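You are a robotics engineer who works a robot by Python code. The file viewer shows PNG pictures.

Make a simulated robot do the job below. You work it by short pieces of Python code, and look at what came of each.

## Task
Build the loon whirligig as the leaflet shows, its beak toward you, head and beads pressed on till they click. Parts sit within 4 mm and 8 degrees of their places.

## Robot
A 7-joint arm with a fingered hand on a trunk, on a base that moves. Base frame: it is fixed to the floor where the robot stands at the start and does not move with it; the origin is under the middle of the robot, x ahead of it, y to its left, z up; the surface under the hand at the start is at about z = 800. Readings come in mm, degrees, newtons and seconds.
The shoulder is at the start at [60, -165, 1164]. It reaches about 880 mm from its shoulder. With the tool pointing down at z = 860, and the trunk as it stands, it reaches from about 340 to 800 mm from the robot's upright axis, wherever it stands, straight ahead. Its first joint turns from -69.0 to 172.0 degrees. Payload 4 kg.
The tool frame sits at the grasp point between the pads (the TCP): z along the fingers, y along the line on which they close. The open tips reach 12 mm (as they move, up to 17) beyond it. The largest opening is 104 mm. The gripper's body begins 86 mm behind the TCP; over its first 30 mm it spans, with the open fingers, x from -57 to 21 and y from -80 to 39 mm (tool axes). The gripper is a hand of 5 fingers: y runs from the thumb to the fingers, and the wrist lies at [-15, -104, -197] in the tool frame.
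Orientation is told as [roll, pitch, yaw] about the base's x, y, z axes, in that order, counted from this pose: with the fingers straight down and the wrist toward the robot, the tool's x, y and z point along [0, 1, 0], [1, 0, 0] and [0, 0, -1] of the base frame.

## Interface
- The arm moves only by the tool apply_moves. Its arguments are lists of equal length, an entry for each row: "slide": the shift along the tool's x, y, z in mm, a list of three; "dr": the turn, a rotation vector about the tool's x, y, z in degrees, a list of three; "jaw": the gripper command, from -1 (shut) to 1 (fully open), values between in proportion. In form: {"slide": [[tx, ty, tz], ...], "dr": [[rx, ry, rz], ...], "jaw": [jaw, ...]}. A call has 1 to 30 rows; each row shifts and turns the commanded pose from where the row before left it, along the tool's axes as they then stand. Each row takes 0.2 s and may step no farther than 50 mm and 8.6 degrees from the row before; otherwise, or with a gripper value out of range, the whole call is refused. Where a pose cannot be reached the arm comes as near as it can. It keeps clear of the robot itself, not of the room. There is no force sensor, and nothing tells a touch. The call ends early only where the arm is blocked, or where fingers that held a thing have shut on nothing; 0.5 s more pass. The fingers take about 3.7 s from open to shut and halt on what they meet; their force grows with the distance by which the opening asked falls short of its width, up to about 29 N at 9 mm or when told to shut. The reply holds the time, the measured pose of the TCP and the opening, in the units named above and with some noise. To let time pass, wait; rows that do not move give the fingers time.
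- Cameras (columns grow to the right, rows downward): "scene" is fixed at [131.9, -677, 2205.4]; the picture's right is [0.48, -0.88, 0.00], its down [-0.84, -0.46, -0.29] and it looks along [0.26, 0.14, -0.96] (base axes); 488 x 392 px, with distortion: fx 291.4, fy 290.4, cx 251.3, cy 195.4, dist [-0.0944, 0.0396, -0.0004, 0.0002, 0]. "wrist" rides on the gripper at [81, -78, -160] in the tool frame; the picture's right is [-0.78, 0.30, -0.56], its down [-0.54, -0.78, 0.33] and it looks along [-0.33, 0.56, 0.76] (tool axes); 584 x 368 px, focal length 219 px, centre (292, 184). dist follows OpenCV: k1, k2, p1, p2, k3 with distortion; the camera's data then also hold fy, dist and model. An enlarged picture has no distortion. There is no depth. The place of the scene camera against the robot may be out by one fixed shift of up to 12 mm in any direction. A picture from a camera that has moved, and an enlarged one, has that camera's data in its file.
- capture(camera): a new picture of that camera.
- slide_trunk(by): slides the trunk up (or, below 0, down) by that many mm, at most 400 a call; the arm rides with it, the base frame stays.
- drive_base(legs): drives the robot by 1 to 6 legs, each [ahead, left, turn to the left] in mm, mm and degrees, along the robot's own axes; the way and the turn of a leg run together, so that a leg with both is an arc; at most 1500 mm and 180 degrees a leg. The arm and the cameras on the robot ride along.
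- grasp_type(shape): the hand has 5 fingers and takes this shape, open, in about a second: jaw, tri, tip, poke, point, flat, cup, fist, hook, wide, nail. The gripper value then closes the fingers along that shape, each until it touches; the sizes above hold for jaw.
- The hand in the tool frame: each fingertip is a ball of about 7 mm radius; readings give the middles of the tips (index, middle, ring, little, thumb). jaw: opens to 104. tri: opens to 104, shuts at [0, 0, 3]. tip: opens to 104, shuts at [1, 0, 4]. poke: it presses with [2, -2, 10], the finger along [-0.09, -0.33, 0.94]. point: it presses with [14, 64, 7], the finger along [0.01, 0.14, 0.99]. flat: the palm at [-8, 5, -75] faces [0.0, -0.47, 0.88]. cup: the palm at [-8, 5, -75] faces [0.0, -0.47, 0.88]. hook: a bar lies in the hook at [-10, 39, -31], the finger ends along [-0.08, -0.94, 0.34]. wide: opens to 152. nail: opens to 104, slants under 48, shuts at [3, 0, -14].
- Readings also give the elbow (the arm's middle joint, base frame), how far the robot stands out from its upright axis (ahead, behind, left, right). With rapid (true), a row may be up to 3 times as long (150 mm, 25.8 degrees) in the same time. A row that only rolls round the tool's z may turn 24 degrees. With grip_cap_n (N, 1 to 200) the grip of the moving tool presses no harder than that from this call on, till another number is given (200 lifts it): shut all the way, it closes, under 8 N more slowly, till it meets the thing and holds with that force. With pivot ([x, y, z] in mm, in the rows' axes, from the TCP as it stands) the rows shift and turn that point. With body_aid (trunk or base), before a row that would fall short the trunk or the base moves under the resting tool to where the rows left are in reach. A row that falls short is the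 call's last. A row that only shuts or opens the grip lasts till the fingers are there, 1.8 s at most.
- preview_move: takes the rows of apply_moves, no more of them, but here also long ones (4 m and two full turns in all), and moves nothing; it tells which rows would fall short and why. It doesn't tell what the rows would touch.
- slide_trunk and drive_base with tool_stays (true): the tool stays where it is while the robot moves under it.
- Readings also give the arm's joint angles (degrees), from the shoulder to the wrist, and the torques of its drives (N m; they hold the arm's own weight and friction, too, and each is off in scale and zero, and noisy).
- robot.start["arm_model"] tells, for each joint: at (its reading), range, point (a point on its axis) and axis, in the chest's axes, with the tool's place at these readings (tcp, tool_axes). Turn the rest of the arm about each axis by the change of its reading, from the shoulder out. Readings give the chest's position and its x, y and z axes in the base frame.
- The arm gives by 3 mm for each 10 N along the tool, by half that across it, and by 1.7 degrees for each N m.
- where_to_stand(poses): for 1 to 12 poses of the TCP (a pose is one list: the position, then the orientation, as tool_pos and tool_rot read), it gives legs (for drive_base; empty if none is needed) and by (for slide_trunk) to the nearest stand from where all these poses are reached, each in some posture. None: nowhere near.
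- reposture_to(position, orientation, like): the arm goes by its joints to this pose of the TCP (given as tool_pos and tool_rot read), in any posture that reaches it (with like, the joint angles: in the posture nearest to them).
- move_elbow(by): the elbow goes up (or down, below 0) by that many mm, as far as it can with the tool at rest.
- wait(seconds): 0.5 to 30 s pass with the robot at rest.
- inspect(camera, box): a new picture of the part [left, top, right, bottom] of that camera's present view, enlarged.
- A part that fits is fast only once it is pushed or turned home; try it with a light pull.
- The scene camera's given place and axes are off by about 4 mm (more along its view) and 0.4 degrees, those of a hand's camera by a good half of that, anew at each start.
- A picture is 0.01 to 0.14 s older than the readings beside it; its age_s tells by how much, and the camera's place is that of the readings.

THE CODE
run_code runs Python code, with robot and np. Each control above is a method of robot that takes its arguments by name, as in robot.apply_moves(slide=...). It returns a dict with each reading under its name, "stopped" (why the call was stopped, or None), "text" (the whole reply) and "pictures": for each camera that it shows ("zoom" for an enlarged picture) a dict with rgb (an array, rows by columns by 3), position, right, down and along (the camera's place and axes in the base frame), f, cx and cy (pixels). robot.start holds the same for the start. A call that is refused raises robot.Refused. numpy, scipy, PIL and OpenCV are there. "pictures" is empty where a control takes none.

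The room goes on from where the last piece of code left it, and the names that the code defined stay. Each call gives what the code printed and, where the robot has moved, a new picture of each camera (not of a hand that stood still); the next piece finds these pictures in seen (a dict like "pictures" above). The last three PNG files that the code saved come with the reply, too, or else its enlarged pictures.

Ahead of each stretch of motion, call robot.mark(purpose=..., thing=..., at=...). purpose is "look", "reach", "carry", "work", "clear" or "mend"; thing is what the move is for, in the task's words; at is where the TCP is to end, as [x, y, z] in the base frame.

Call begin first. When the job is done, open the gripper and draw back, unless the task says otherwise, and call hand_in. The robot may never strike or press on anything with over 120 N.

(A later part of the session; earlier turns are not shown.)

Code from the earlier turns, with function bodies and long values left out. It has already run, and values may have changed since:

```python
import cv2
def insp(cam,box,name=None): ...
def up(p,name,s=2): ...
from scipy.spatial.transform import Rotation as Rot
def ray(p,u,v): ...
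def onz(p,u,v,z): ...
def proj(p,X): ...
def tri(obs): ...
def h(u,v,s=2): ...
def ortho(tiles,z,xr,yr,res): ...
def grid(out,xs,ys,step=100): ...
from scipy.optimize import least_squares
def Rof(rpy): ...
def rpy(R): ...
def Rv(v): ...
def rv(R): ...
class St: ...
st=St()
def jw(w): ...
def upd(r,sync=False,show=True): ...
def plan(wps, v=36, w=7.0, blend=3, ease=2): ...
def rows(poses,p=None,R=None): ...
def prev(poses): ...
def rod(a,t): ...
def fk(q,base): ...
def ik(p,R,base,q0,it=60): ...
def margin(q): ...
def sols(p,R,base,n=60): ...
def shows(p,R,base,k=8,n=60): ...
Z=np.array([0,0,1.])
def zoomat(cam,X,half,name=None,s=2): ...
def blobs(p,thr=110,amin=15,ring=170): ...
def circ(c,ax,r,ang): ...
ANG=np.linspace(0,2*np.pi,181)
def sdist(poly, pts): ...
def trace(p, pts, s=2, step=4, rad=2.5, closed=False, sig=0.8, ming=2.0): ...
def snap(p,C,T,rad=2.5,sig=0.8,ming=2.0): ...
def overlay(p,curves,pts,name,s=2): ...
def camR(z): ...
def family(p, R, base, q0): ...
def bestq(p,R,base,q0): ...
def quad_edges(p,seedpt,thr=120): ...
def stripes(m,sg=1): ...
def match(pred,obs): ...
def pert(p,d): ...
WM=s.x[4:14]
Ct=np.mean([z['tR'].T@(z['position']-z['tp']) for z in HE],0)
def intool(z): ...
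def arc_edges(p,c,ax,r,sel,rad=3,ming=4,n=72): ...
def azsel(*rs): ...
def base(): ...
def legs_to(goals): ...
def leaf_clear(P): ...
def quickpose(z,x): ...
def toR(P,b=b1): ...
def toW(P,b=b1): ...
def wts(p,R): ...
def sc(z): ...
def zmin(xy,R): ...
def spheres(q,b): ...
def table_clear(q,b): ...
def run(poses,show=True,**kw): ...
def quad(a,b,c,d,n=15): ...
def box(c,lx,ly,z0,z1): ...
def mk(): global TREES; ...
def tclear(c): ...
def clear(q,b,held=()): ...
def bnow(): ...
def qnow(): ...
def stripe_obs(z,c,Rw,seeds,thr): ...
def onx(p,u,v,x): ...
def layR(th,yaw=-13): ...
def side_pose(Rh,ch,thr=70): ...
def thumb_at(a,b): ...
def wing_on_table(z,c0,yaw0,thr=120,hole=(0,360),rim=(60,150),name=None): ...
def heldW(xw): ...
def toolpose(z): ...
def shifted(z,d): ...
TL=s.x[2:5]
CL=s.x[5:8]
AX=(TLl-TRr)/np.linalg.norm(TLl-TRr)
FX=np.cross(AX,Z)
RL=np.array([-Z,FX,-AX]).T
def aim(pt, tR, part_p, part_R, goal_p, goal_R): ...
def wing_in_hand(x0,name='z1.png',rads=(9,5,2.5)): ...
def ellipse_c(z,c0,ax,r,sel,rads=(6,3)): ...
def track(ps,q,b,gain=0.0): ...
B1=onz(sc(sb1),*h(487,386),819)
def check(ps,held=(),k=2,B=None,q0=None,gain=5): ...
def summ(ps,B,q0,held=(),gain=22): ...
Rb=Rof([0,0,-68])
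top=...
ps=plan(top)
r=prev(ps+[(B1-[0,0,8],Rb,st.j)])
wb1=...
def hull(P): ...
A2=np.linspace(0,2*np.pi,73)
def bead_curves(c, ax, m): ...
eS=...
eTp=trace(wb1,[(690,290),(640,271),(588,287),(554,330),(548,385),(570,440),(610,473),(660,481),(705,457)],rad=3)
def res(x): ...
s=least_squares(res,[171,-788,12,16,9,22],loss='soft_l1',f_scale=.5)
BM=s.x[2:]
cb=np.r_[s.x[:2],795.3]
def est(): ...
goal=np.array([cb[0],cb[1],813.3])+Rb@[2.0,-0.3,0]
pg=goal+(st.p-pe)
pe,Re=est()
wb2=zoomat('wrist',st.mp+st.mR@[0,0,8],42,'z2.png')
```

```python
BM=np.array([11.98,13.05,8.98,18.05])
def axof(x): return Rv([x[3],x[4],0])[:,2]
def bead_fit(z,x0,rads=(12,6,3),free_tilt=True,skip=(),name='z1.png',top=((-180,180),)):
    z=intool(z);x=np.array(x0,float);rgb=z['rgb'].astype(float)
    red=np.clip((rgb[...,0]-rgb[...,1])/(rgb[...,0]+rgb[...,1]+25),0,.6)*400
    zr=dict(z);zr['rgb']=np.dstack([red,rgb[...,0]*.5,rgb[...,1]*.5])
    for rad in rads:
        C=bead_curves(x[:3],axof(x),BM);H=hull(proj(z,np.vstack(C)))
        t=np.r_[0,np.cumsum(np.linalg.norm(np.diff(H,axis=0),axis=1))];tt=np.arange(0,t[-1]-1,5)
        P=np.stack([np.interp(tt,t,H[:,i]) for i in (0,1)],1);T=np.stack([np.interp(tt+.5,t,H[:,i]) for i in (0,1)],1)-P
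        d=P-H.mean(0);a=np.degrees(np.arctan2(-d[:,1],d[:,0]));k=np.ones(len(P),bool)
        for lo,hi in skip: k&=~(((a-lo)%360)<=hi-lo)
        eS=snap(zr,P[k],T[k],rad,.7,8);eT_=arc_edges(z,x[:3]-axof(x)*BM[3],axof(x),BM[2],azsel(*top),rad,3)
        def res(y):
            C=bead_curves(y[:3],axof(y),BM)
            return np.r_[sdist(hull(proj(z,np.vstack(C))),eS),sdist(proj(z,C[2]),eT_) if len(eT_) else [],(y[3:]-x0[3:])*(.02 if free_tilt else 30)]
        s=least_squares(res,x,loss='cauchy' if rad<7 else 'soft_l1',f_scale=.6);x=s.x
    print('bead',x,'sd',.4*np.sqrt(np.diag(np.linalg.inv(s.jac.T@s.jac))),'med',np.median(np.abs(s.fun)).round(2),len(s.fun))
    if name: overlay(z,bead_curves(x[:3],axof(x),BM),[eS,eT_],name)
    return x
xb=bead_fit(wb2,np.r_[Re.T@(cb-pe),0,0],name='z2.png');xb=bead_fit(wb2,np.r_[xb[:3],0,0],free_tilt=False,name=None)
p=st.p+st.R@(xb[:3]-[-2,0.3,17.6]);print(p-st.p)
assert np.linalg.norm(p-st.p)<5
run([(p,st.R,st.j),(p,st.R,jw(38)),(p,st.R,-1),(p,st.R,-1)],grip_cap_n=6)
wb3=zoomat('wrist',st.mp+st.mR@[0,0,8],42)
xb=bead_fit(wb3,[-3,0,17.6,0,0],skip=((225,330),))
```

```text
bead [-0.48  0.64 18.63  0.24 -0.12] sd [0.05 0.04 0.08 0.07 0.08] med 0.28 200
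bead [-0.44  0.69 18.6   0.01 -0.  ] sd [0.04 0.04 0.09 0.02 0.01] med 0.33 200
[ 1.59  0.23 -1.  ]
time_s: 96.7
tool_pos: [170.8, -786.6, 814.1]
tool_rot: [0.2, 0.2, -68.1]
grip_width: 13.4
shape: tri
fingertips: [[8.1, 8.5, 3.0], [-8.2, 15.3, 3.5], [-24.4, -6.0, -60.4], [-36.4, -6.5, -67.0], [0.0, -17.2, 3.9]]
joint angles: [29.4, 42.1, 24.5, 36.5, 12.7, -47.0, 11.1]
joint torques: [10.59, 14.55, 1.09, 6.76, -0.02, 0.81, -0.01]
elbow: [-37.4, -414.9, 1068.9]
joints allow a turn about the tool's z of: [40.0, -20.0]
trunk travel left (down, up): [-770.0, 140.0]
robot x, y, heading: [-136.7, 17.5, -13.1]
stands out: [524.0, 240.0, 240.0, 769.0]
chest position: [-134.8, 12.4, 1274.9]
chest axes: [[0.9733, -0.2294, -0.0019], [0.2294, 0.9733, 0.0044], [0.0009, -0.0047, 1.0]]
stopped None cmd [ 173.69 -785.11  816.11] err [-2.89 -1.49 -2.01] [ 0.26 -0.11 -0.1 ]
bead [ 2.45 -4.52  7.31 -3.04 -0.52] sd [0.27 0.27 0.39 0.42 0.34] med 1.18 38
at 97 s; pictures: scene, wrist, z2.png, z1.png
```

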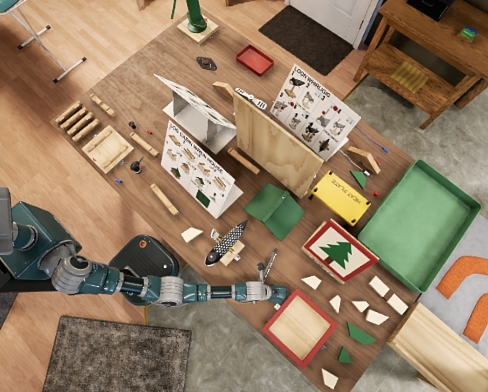

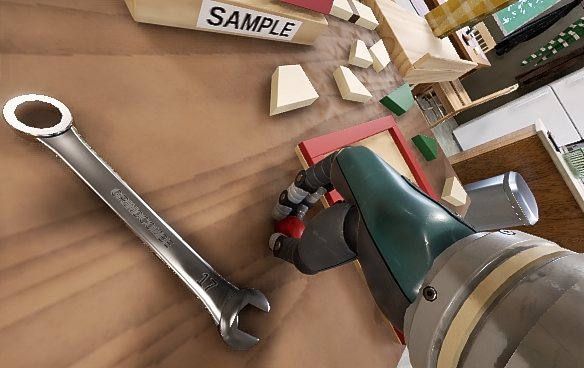

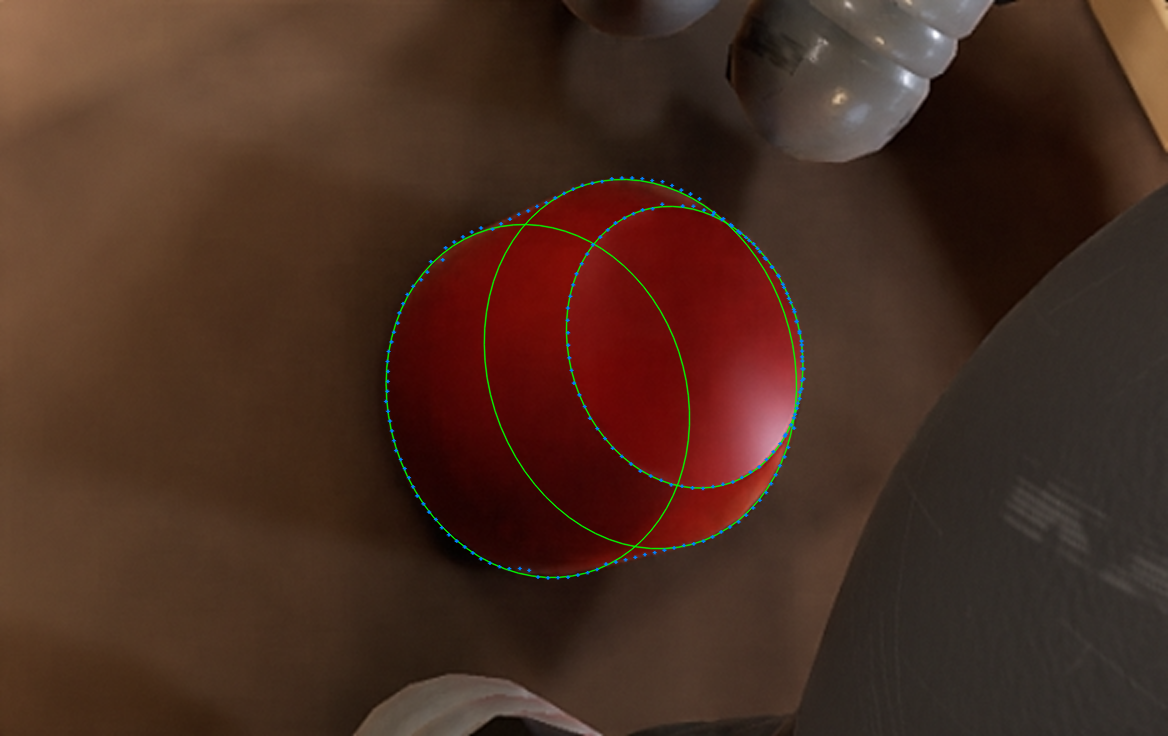

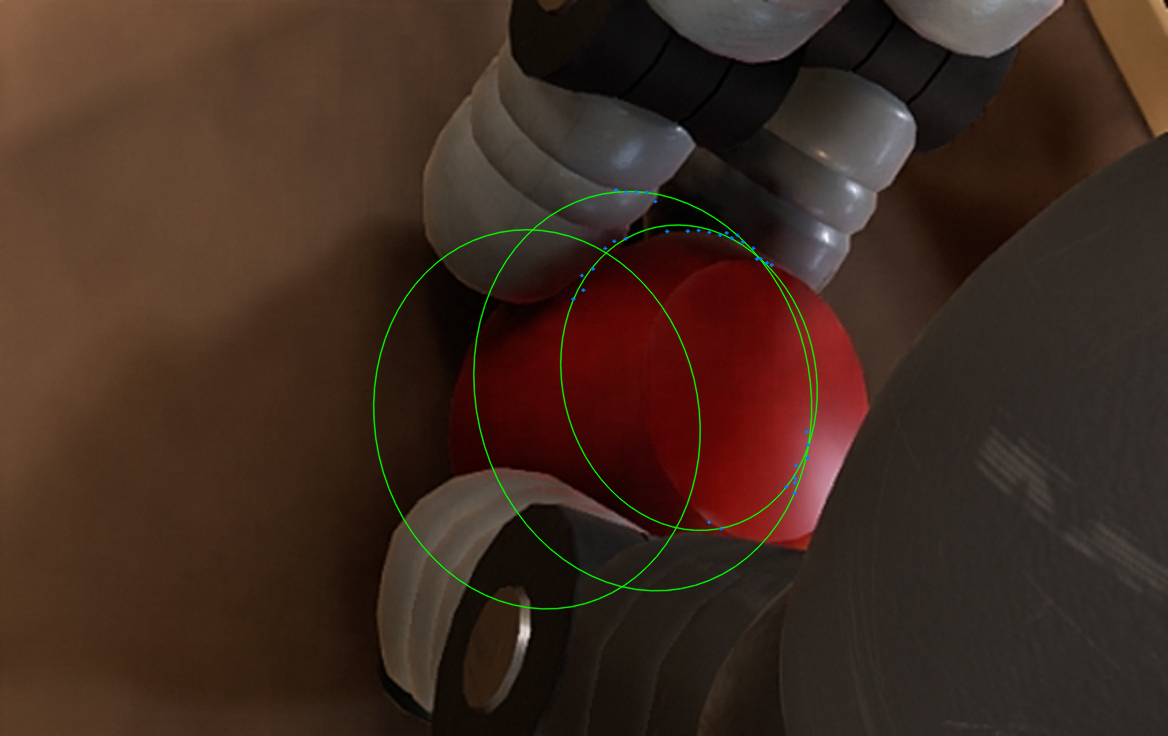

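```python
xb=bead_fit(wb3,[-6,-.5,17.6,0,0],skip=((195,350),(110,150)),free_tilt=False,name='z2.png',top=((-80,150),))
assert abs(xb[2]-17.6)<2.5 and xb[0]<-3
p0=st.p.copy();p=st.p+st.R@[xb[0]+0.3,xb[1]-0.8,0]
robot.mark(purpose='mend',thing='left bead',at=[float(v) for v in p])
run([(p0,st.R,jw(30)),(p,st.R,jw(30)),(p,st.R,jw(30))],show=False,grip_cap_n=10)
wb3=zoomat('wrist',st.mp+st.mR@[0,0,8],42);xb=bead_fit(wb3,[-.3,.8,17.6,0,0],skip=((225,330),),free_tilt=False,name='z3.png')
run([(p,st.R,jw(15)),(p,st.R,jw(15))])
wb3=zoomat('wrist',st.mp+st.mR@[0,0,8],42)
xb=bead_fit(wb3,xb,skip=((205,330),),top=((-80,150),))
```

```text
bead [-6.7  -0.36 15.84  0.    0.01] sd [0.11 0.13 0.22 0.01 0.02] med 0.57 93
bead [-0.2   2.05 16.86 -0.    0.  ] sd [0.05 0.04 0.09 0.01 0.01] med 0.26 160
time_s: 99.8
tool_pos: [163.5, -787.3, 813.5]
tool_rot: [0.2, 0.2, -68.1]
grip_width: 18.9
shape: tri
fingertips: [[8.0, 14.5, 3.0], [-7.8, 16.3, 2.8], [-24.1, -6.1, -61.2], [-36.0, -7.0, -66.8], [0.9, -15.6, 3.3]]
joint angles: [28.1, 42.3, 25.2, 37.5, 13.4, -47.3, 10.7]
joint torques: [10.04, 15.12, 1.6, 6.8, -0.03, 0.84, -0.03]
elbow: [-39.2, -413.0, 1063.5]
joints allow a turn about the tool's z of: [40.0, -20.0]
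trunk travel left (down, up): [-770.0, 140.0]
robot x, y, heading: [-136.7, 17.5, -13.1]
stands out: [518.0, 240.0, 240.0, 771.0]
chest position: [-134.8, 12.4, 1274.9]
chest axes: [[0.9733, -0.2294, -0.0019], [0.2294, 0.9733, 0.0044], [0.0008, -0.0047, 1.0]]
stopped None cmd [ 167.33 -786.43  816.11] err [-3.83 -0.87 -2.61] [ 0.26 -0.11 -0.1 ]
bead [-0.33  2.3  15.91  1.12  1.45] sd [0.06 0.09 0.14 0.14 0.11] med 0.33 120
at 100 s; pictures: scene, wrist, z2.png, z3.png, z1.png
```

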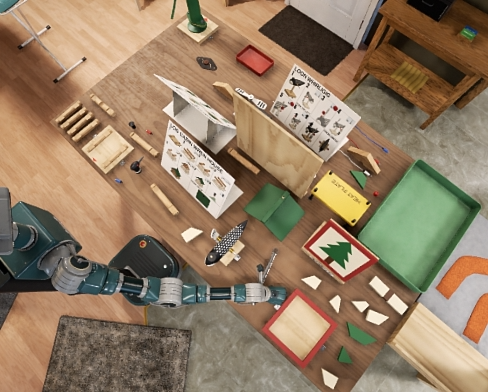

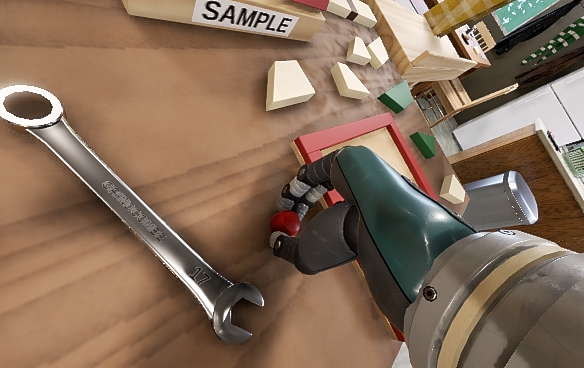

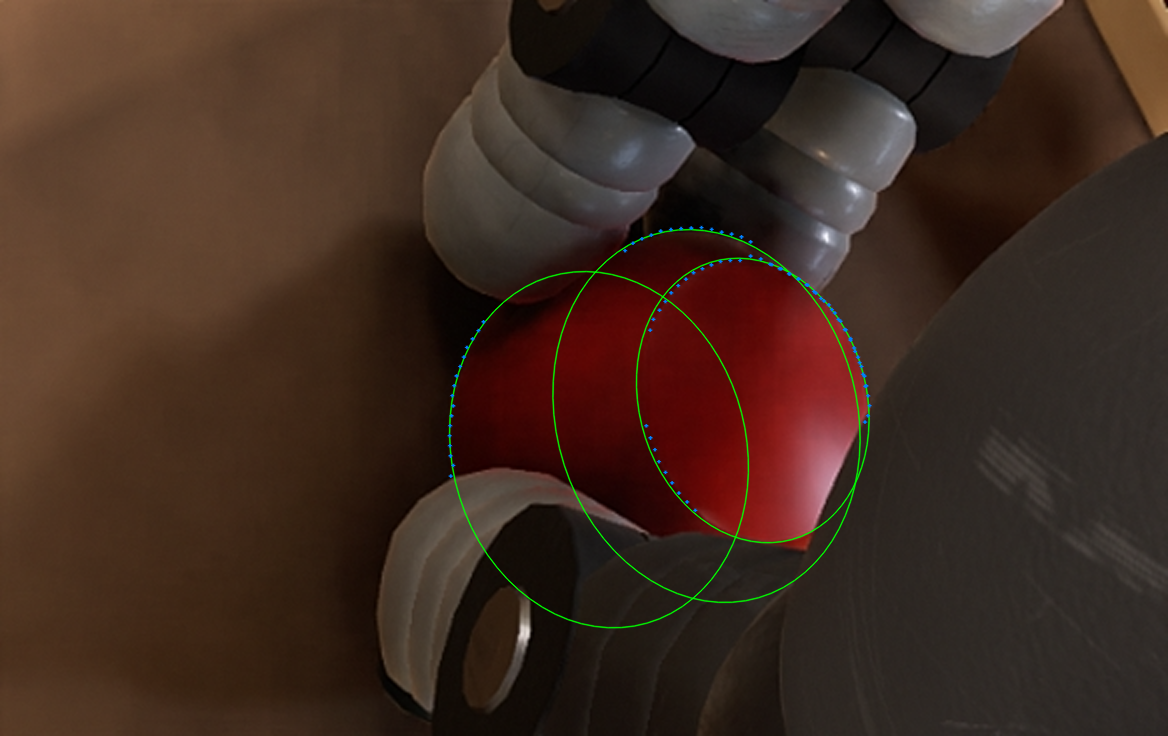

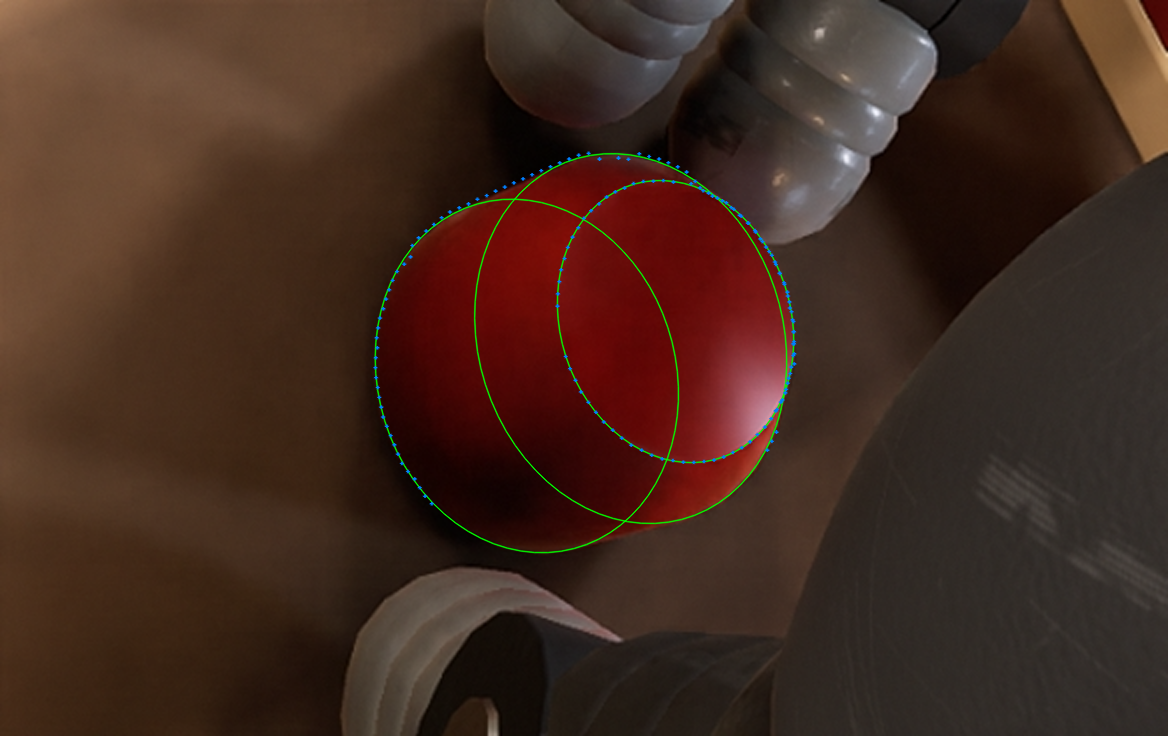

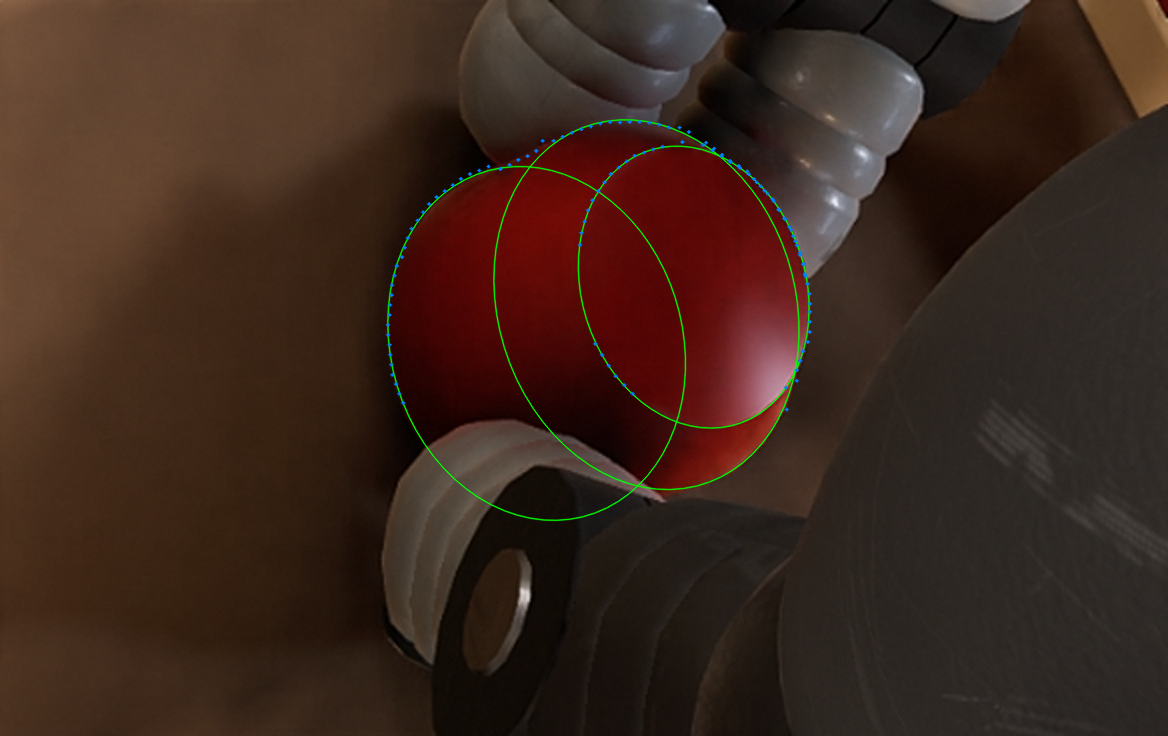

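```python
Rt=RL@Rv([xb[3],xb[4],0]).T
CMDOFF=np.array([1.3,-2.0,0.8])   # command minus place in the scene frame, from the left wing
pre=TL+12*AX-Rt@xb[:3]+CMDOFF
robot.mark(purpose='carry',thing='left bead',at=[float(v) for v in pre-24*AX])
run(plan([(st.p+[4,6,45],None,None)],v=16),show=False);print(st.r['grip_width'],st.r['fingertips'],st.r['stopped'])
xb=bead_fit(zoomat('wrist',st.mp+st.mR@[0,0,8],42),xb,skip=((205,330),),top=((-80,150),))
top=[([215,-730,1080],Rof([0,-25,-60]),None),([290,-520,1165],Rof([-25,-45,-35]),None),([292,-345,1135],Rof([-62,-32,-20]),None),(pre+45*AX+Z*12,Rt,None),(pre,None,None)]
ps=plan(top,v=30);summ(ps,bnow(),qnow(),[(xb[:3],14)]);prev(ps);
```

```text
19.1 [[8.0, 14.5, 3.0], [-8.2, 16.1, 3.9], [-25.1, -5.4, -65.4], [-37.3, -4.6, -70.2], [0.3, -15.6, 1.7]] None
bead [-0.41  2.08 15.65  1.99  1.29] sd [0.06 0.09 0.13 0.13 0.1 ] med 0.33 126
32 rows; margin 15 err 0.0 ['hand:axle 17', 'arm:loon 79', 'held:axle 6'] end [  0.  17. -25. 105. -74. -80.  -8.]
32 every row is in reach
fingertips at the last pose, as now bent (base frame): [[265.0, -404.0, 952.0], [266.0, -404.0, 968.0], [261.0, -332.0, 983.0], [262.0, -327.0, 995.0], [236.0, -396.0, 960.0]]
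at 101 s; pictures: scene, wrist, z1.png
```

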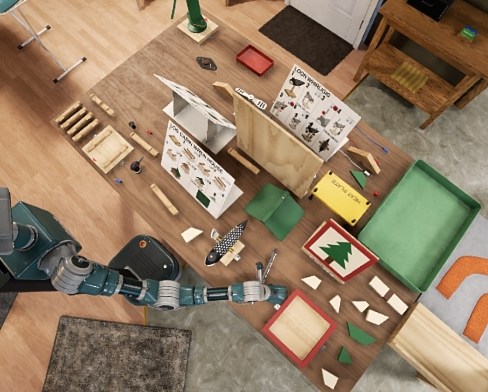

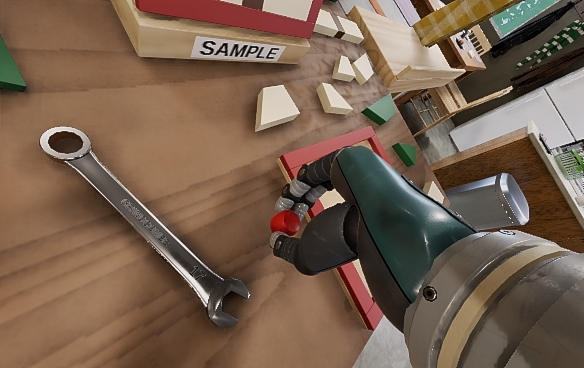

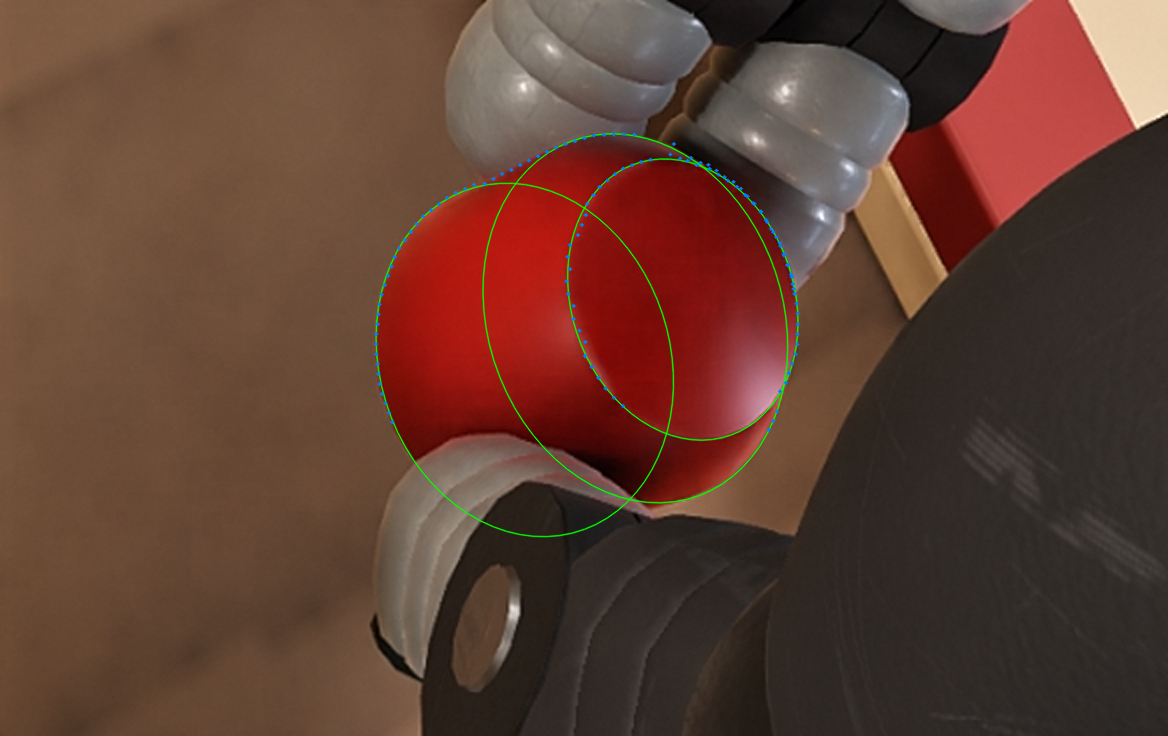

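```python
Rt=RL@Rv([xb[3],xb[4],0]).T;pre=TL+14*AX-Rt@xb[:3]+CMDOFF
top=[([215,-730,1080],Rof([0,-25,-60]),None),([290,-520,1165],Rof([-25,-45,-35]),None),([292,-345,1135],Rof([-62,-32,-20]),None),(pre+45*AX+Z*12,Rt,None),(pre,None,None)]
ps=plan(top,v=33);print(len(ps));run(ps)
sb=zoomat('scene',TL+5*AX,12,'z2.png');wb4=zoomat('wrist',TL-10*AX-35*Z,85,'z3.png')
xb=bead_fit(zoomat('wrist',st.mp+st.mR@[0,0,8],42),xb,skip=((205,330),),top=((-80,150),))
```

```text
30
time_s: 108.3
tool_pos: [250.6, -395.9, 959.8]
tool_rot: [-90.9, 0.1, -11.8]
grip_width: 17.7
shape: tri
fingertips: [[8.4, 14.3, 3.2], [-8.4, 15.1, 3.3], [-25.2, -3.6, -65.1], [-37.2, -4.9, -70.8], [0.7, -15.7, 2.5]]
joint angles: [6.5, 28.7, -37.5, 106.1, -64.3, -91.8, -3.5]
joint torques: [8.14, 4.31, 3.74, 5.59, -1.09, 0.18, 0.01]
elbow: [-103.2, -315.6, 974.3]
joints allow a turn about the tool's z of: [140.0, -180.0]
trunk travel left (down, up): [-770.0, 140.0]
robot x, y, heading: [-136.7, 17.5, -13.1]
stands out: [525.0, 240.0, 240.0, 397.0]
chest position: [-135.4, 16.2, 1275.8]
chest axes: [[0.9733, -0.2294, -0.0015], [0.2294, 0.9733, 0.0024], [0.0009, -0.0026, 1.0]]
stopped None cmd [ 254.91 -394.25  961.11] err [-4.31 -1.65 -1.31] [ 0.4  -0.   -0.15]
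bead [-1.15  2.26 16.45  1.16 -0.09] sd [0.07 0.09 0.14 0.12 0.1 ] med 0.26 119
at 108 s; pictures: scene, wrist, z2.png, z3.png, z1.png
```

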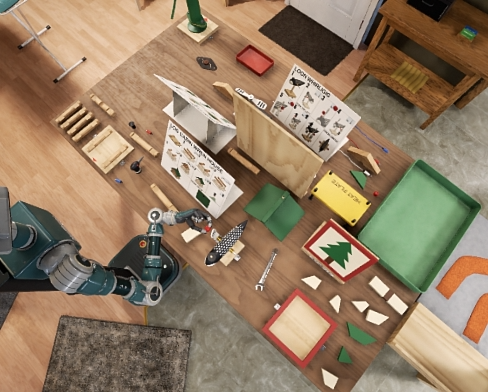

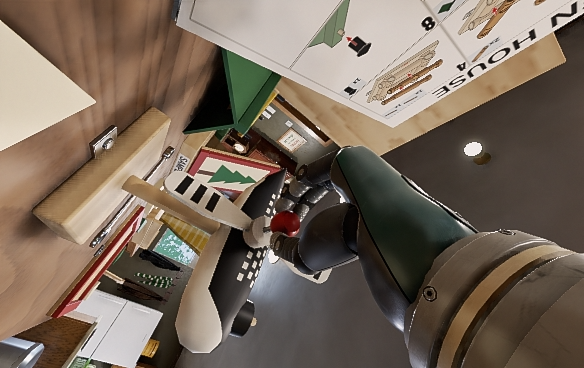

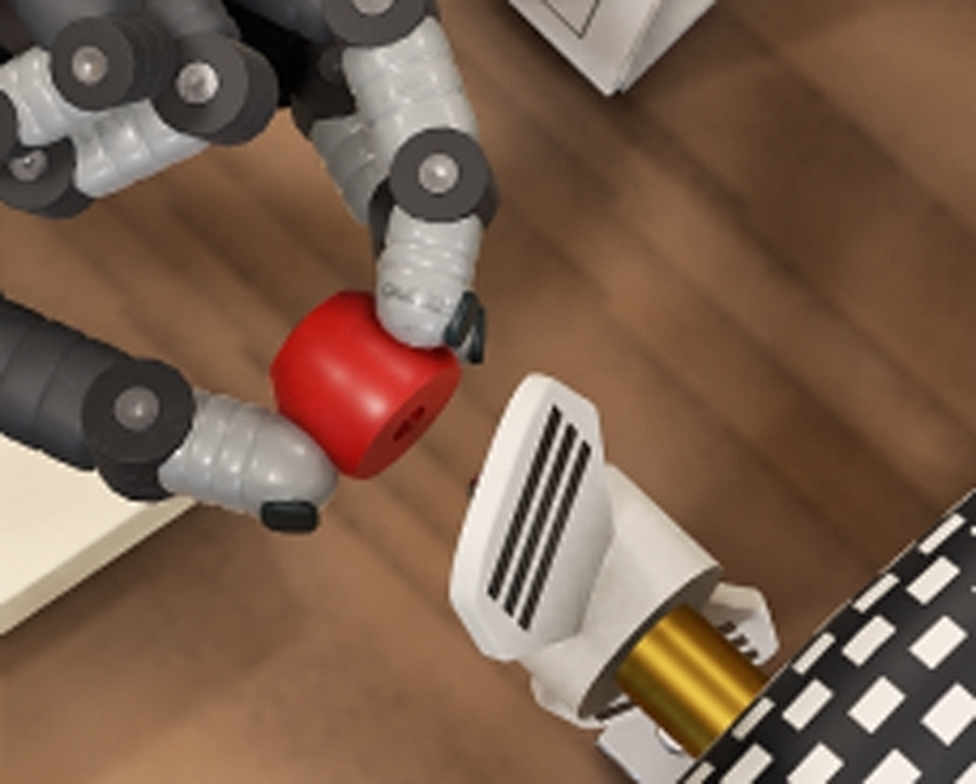

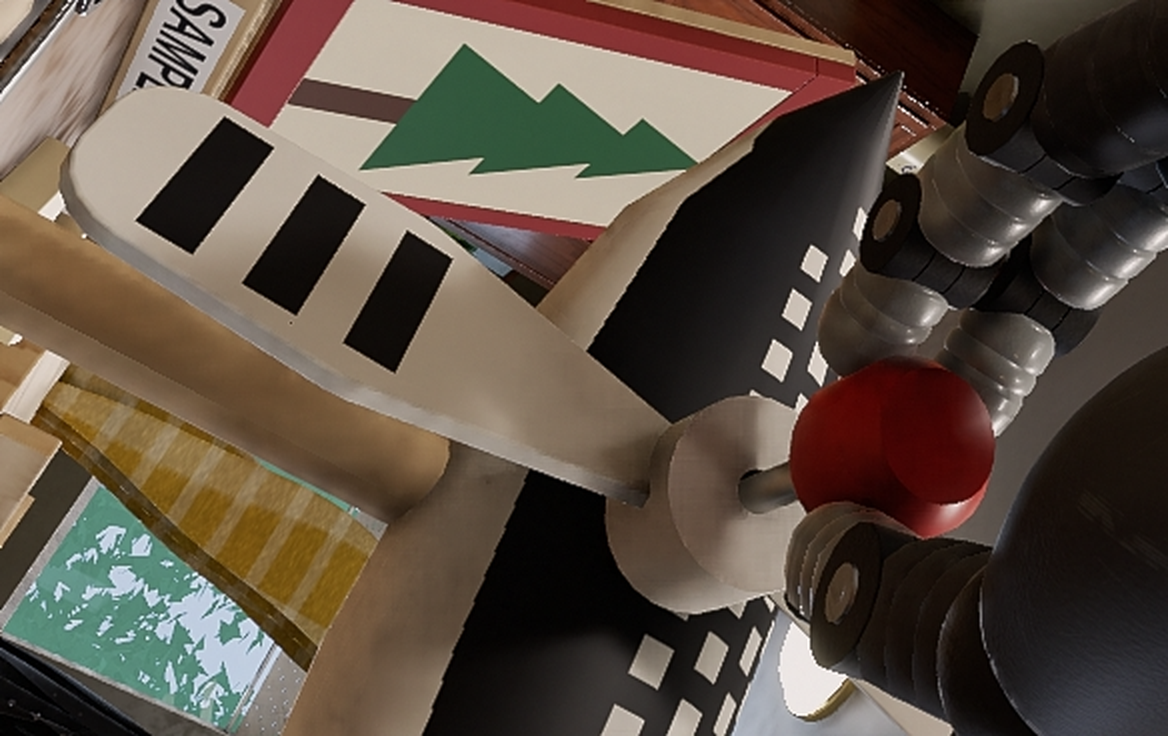

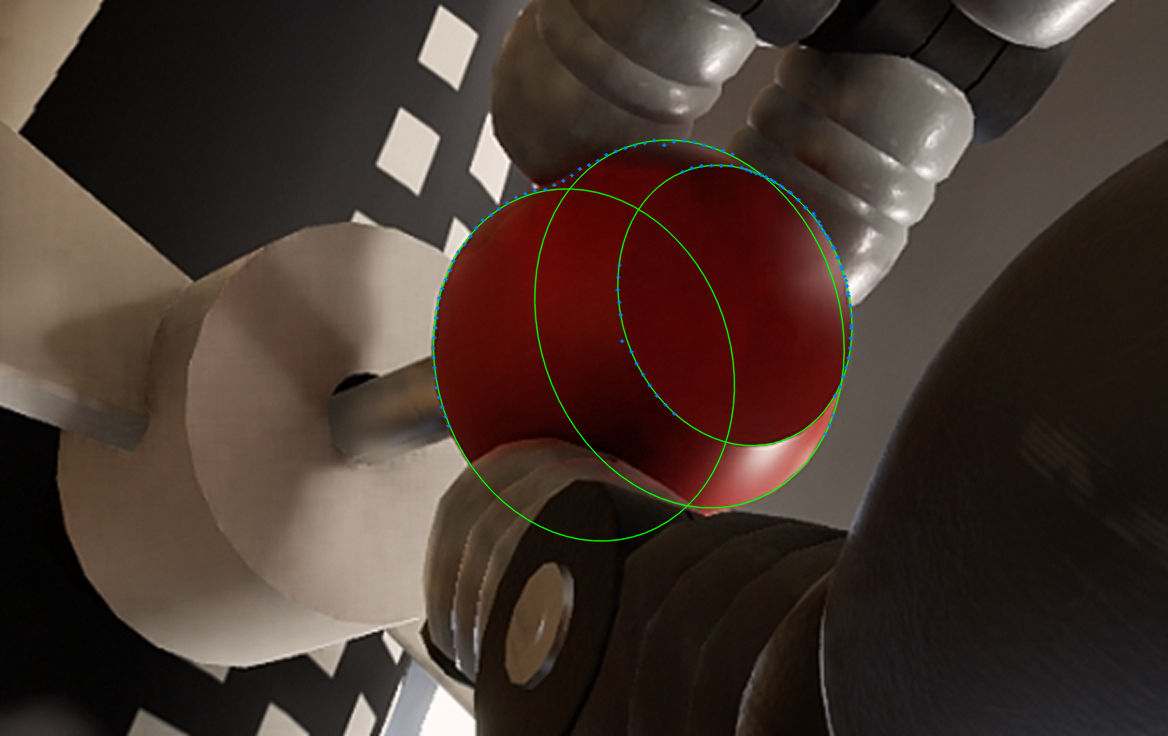

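```python
def wing_fit(z,z2,x0,rads=(9,5,2.5),top=((-100,100),),bot=((-120,-25),),name='z1.png'):
    z=intool(z);z2=intool(z2)
    M=stripes(WM);x=np.array(x0,float);E=[(4*k+a,4*k+b) for k in range(3) for a,b in ((0,1),(2,3),(0,2),(1,3))]
    for rad in rads:
        c=x[:3];ax=Rv(x[3:])[:,2];P=proj(z,c+M@Rv(x[3:]).T);ed=[]
        for n_,(a,b) in enumerate(E):
            t=np.linspace(.25,.75,6)[:,None];ed.append(snap(z,P[a]+(P[b]-P[a])*t,np.tile(P[b]-P[a],(6,1)),rad,.7,4))
        e1=arc_edges(z2,c,ax,WM[7],azsel(*top),rad*1.5);e3=arc_edges(z2,c+ax*WM[9],ax,WM[7],azsel(*bot),rad*1.5)
        def res(x):
            c=x[:3];Rw=Rv(x[3:]);ax=Rw[:,2];P=proj(z,c+M@Rw.T)
            o=[sdist(P[[a,b]],e)/.3 for (a,b),e in zip(E,ed) if len(e)]
            o+=[sdist(proj(z2,circ(cc,ax,r,ANG)),e)/.6 for cc,r,e in ((c,WM[7],e1),(c+22*ax,WM[7],e3)) if len(e)]
            return np.concatenate(o+[(x[3:]-x0[3:])*(2 if rad>6 else .1)])
        s=least_squares(res,x,loss='soft_l1');x=s.x
    c=x[:3];ax=Rv(x[3:])[:,2]
    print('wing',x,'rms',np.std(s.fun).round(2),len(s.fun))
    if name: overlay(z2,[circ(c,ax,WM[7],ANG),circ(c,ax,WM[8],ANG),circ(c+ax*22,ax,WM[7],ANG)],[e1,e3],name)
    return x
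pe,Re=est();DS=np.array([1.0,4.0,0.2]);pt=pe+DS
HUB=CL+22.1*AX+np.array([0,0,TL[2]-CL[2]])*.6-0.35*Z+0.15*FX
z2=zoomat('wrist',st.mp+st.mR@[0,0,30],42)
xa=wing_fit(wb4,z2,np.r_[Re.T@(HUB-pt),rv(Re.T@RL)],rads=(12,9,5,2.5))
def solve_bead(xa,xb,Re,HUB,sz,uv):
    da=(xa[:3]-Ct)/np.linalg.norm(xa[:3]-Ct);db=(xb[:3]-Ct)/np.linalg.norm(xb[:3]-Ct)
    def res(y):
        p=HUB+y[2]*AX-Re@(xa[:3]+y[0]*da)
        return np.r_[(proj(sz,p+Re@(xb[:3]+y[1]*db))-uv)/.6,y[0]/.4,y[1]/.6,y[2]/.3]
    s=least_squares(res,[0,0,0]);y=s.x;print('adjust',y,s.fun[:2],'raw',res(np.zeros(3))[:2]*.6)
    return HUB+y[2]*AX-Re@(xa[:3]+y[0]*da),xb[:3]+y[1]*db
pt,mb=solve_bead(xa,xb,Re,HUB,sc(sb),np.array(h(409,422)));print(pt-pe)
off=pt+Re@mb-TL;print('mouth - tip: fwd, out, up',off@FX,off@AX,off[2],'axis',Re@axof(xb)@np.array([FX,AX,Z]).T)
print('wing on axle',rv(RL.T@Re@Rv(xa[3:])))
```

```text
wing [ 1.2   2.04 44.23  2.24  1.12  1.32] rms 0.77 132
adjust [-0.25  0.22 -0.77] [ 0.44 -2.74] raw [-2.9  -3.72]
[1.38 3.48 0.72]
mouth - tip: fwd, out, up -0.6693623697598898 13.752157606123639 1.593527126721483 axis [ 0.01 -1.    0.02]
wing on axle [0.39 0.24 1.21]
at 108 s; pictures: z1.png
```

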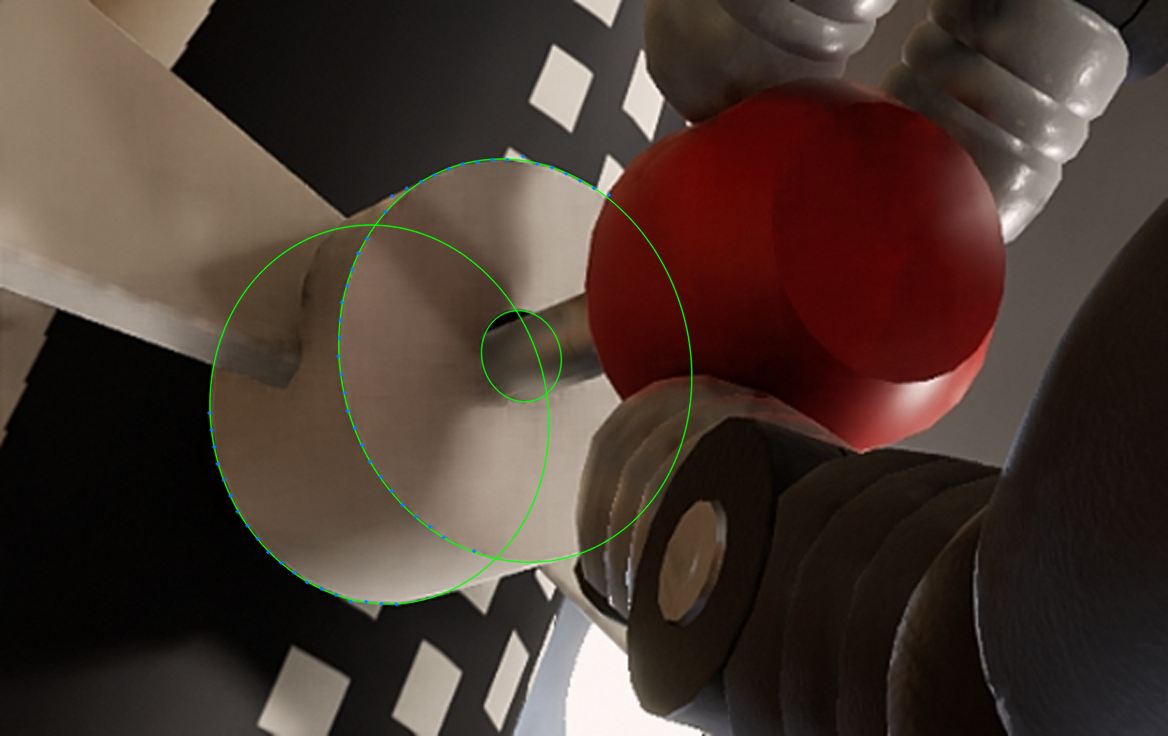

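```python
p=st.p+0.9*FX-1.2*Z
robot.mark(purpose='carry',thing='left bead',at=[float(v) for v in p-25*AX])
run(plan([(p-8*AX,None,None),(p-18*AX,None,None)],v=3,blend=1,ease=1))
def bead_state(xb,HUB,Rw,DS,name='z1.png',name2=None):
    pe,Re=est()
    xb=bead_fit(zoomat('wrist',st.mp+st.mR@[0,0,8],42),xb,skip=((205,330),),top=((-80,150),),name=name)
    z=zoomat('wrist',HUB-DS+35*Rw[:,0],85);z2=zoomat('wrist',st.mp+st.mR@[0,0,25],42)
    xa=wing_fit(z,z2,np.r_[Re.T@(HUB-pe-DS),rv(Re.T@Rw)],rads=(12,9,5,2.5),top=((-50,60),),bot=((-70,-25),),name=name2)
    print('bead mouth in the hub-face frame',Rv(xa[3:]).T@(xb[:3]-xa[:3]),'wing turn',rv(Rw.T@Re@Rv(xa[3:])))
    return xb,xa
DS=pt-pe
xb,xa=bead_state(xb,HUB,RL,DS)
sb=zoomat('scene',TL+5*AX,12,'z2.png')
```

```text
time_s: 110.4
tool_pos: [248.2, -413.0, 958.2]
tool_rot: [-91.0, 0.1, -11.9]
grip_width: 17.6
shape: tri
fingertips: [[8.4, 14.3, 3.2], [-8.4, 15.1, 3.3], [-25.2, -3.6, -65.1], [-37.2, -4.9, -70.8], [-1.2, -15.6, 3.7]]
joint angles: [5.9, 30.6, -35.9, 105.8, -62.8, -90.2, -2.2]
joint torques: [8.23, 4.69, 3.88, 5.25, -0.93, 0.41, 0.04]
elbow: [-109.4, -324.6, 977.6]
joints allow a turn about the tool's z of: [150.0, -190.0]
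trunk travel left (down, up): [-770.0, 140.0]
robot x, y, heading: [-136.7, 17.5, -13.1]
stands out: [527.0, 240.0, 240.0, 408.0]
chest position: [-135.2, 14.9, 1275.1]
chest axes: [[0.9733, -0.2295, -0.001], [0.2295, 0.9733, 0.0022], [0.0004, -0.0024, 1.0]]
stopped None cmd [ 251.55 -411.95  959.91] err [-3.35 -1.05 -1.71] [ 0.3   0.02 -0.25]
bead [-1.94  1.86 16.41  1.41 -0.93] sd [0.07 0.08 0.13 0.11 0.1 ] med 0.29 117
wing [-1.08  0.81 25.81  2.1   1.16  1.35] rms 0.57 105
bead mouth in the hub-face frame [-0.65  0.72 -9.45] wing turn [0.29 0.19 1.27]
at 110 s; pictures: scene, wrist, z1.png, z2.png
```

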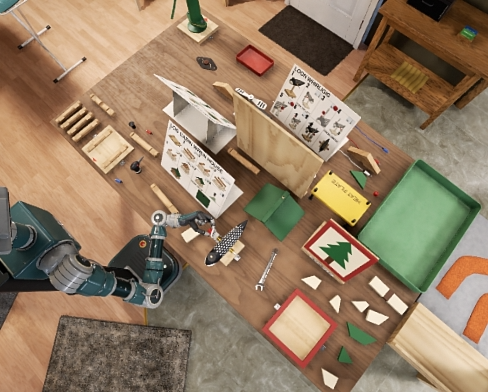

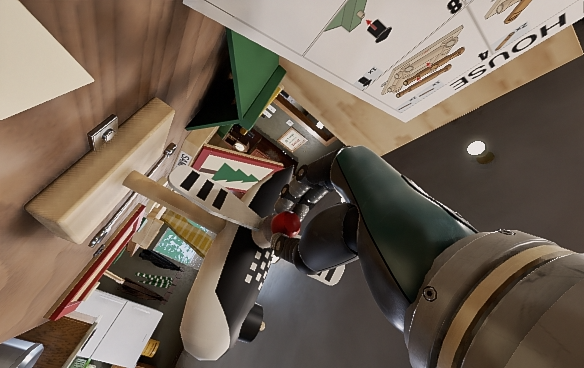

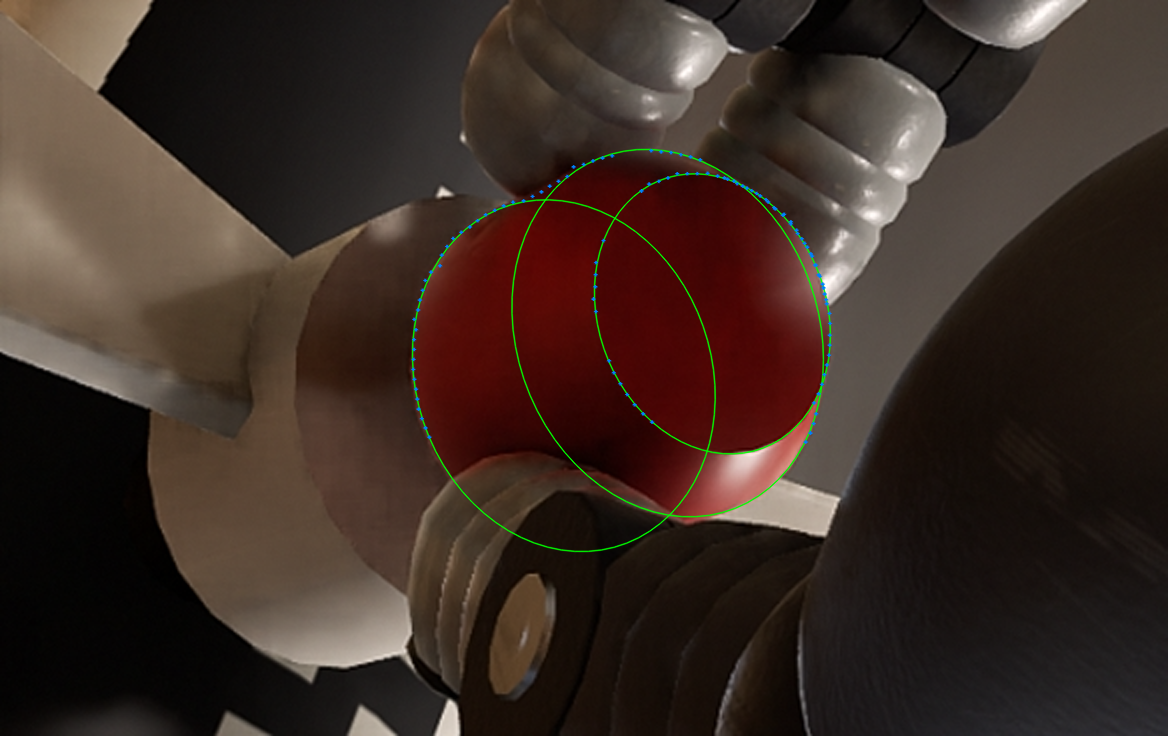

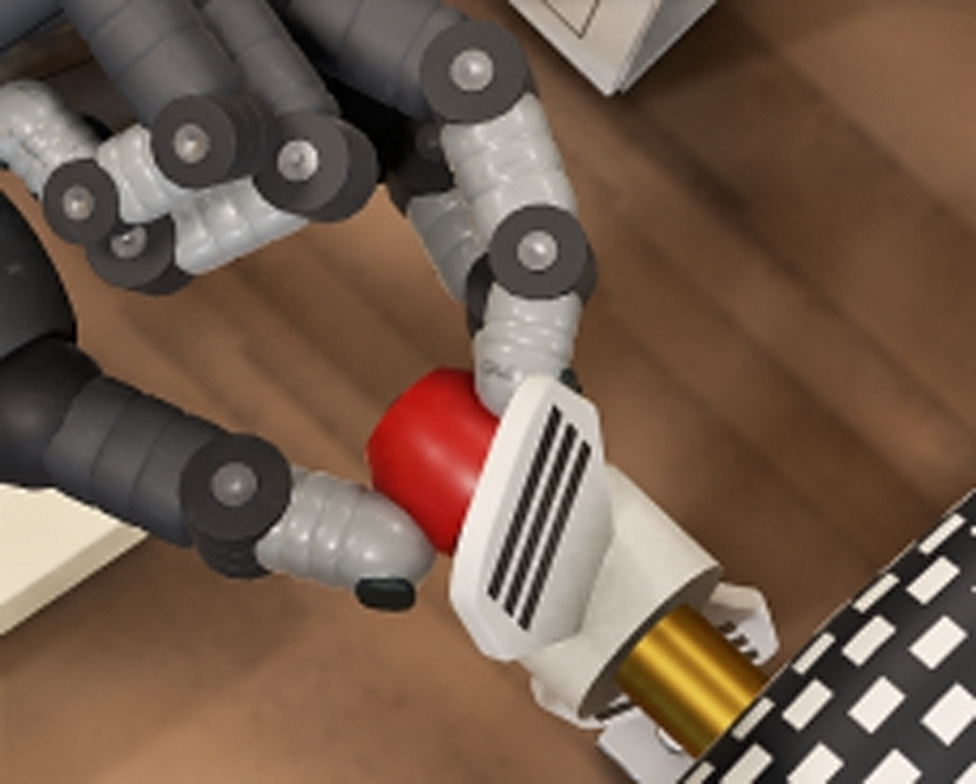

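```python
p=st.p+0.6*Z-0.3*FX-9*AX
robot.mark(purpose='work',thing='left bead',at=[float(v) for v in p])
run(plan([(p,None,None)],v=2,blend=1,ease=0))
xb,xa=bead_state(xb,HUB,RL,DS)
sb=zoomat('scene',TL+5*AX,12,'z2.png')
```

```text
time_s: 111.9
tool_pos: [245.9, -420.9, 957.9]
tool_rot: [-90.9, 0.1, -11.8]
grip_width: 19.4
shape: tri
fingertips: [[8.4, 14.3, 3.2], [-8.4, 15.1, 3.3], [-25.2, -3.6, -65.1], [-37.2, -4.9, -70.8], [-0.1, -16.3, 1.8]]
joint angles: [5.3, 31.6, -35.1, 106.2, -62.0, -89.5, -1.8]
joint torques: [8.04, 6.37, 5.12, 5.25, -1.15, 0.02, 0.03]
elbow: [-111.5, -329.4, 980.2]
joints allow a turn about the tool's z of: [150.0, -190.0]
trunk travel left (down, up): [-770.0, 140.0]
robot x, y, heading: [-136.6, 17.5, -13.0]
stands out: [527.0, 240.0, 240.0, 414.0]
chest position: [-134.9, 15.3, 1275.1]
chest axes: [[0.9734, -0.2291, -0.0011], [0.2291, 0.9734, 0.0019], [0.0006, -0.0021, 1.0]]
stopped None cmd [ 249.13 -420.63  960.51] err [-3.23 -0.27 -2.61] [ 0.4  -0.   -0.15]
bead [-1.37  1.55 15.49  2.2   0.75] sd [0.06 0.08 0.12 0.12 0.11] med 0.21 116
wing [-0.55  1.28 18.35  2.21  1.07  1.33] rms 0.39 104
bead mouth in the hub-face frame [-0.77  0.18 -2.88] wing turn [0.31 0.27 1.27]
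at 112 s; pictures: scene, wrist, z1.png, z2.png
```

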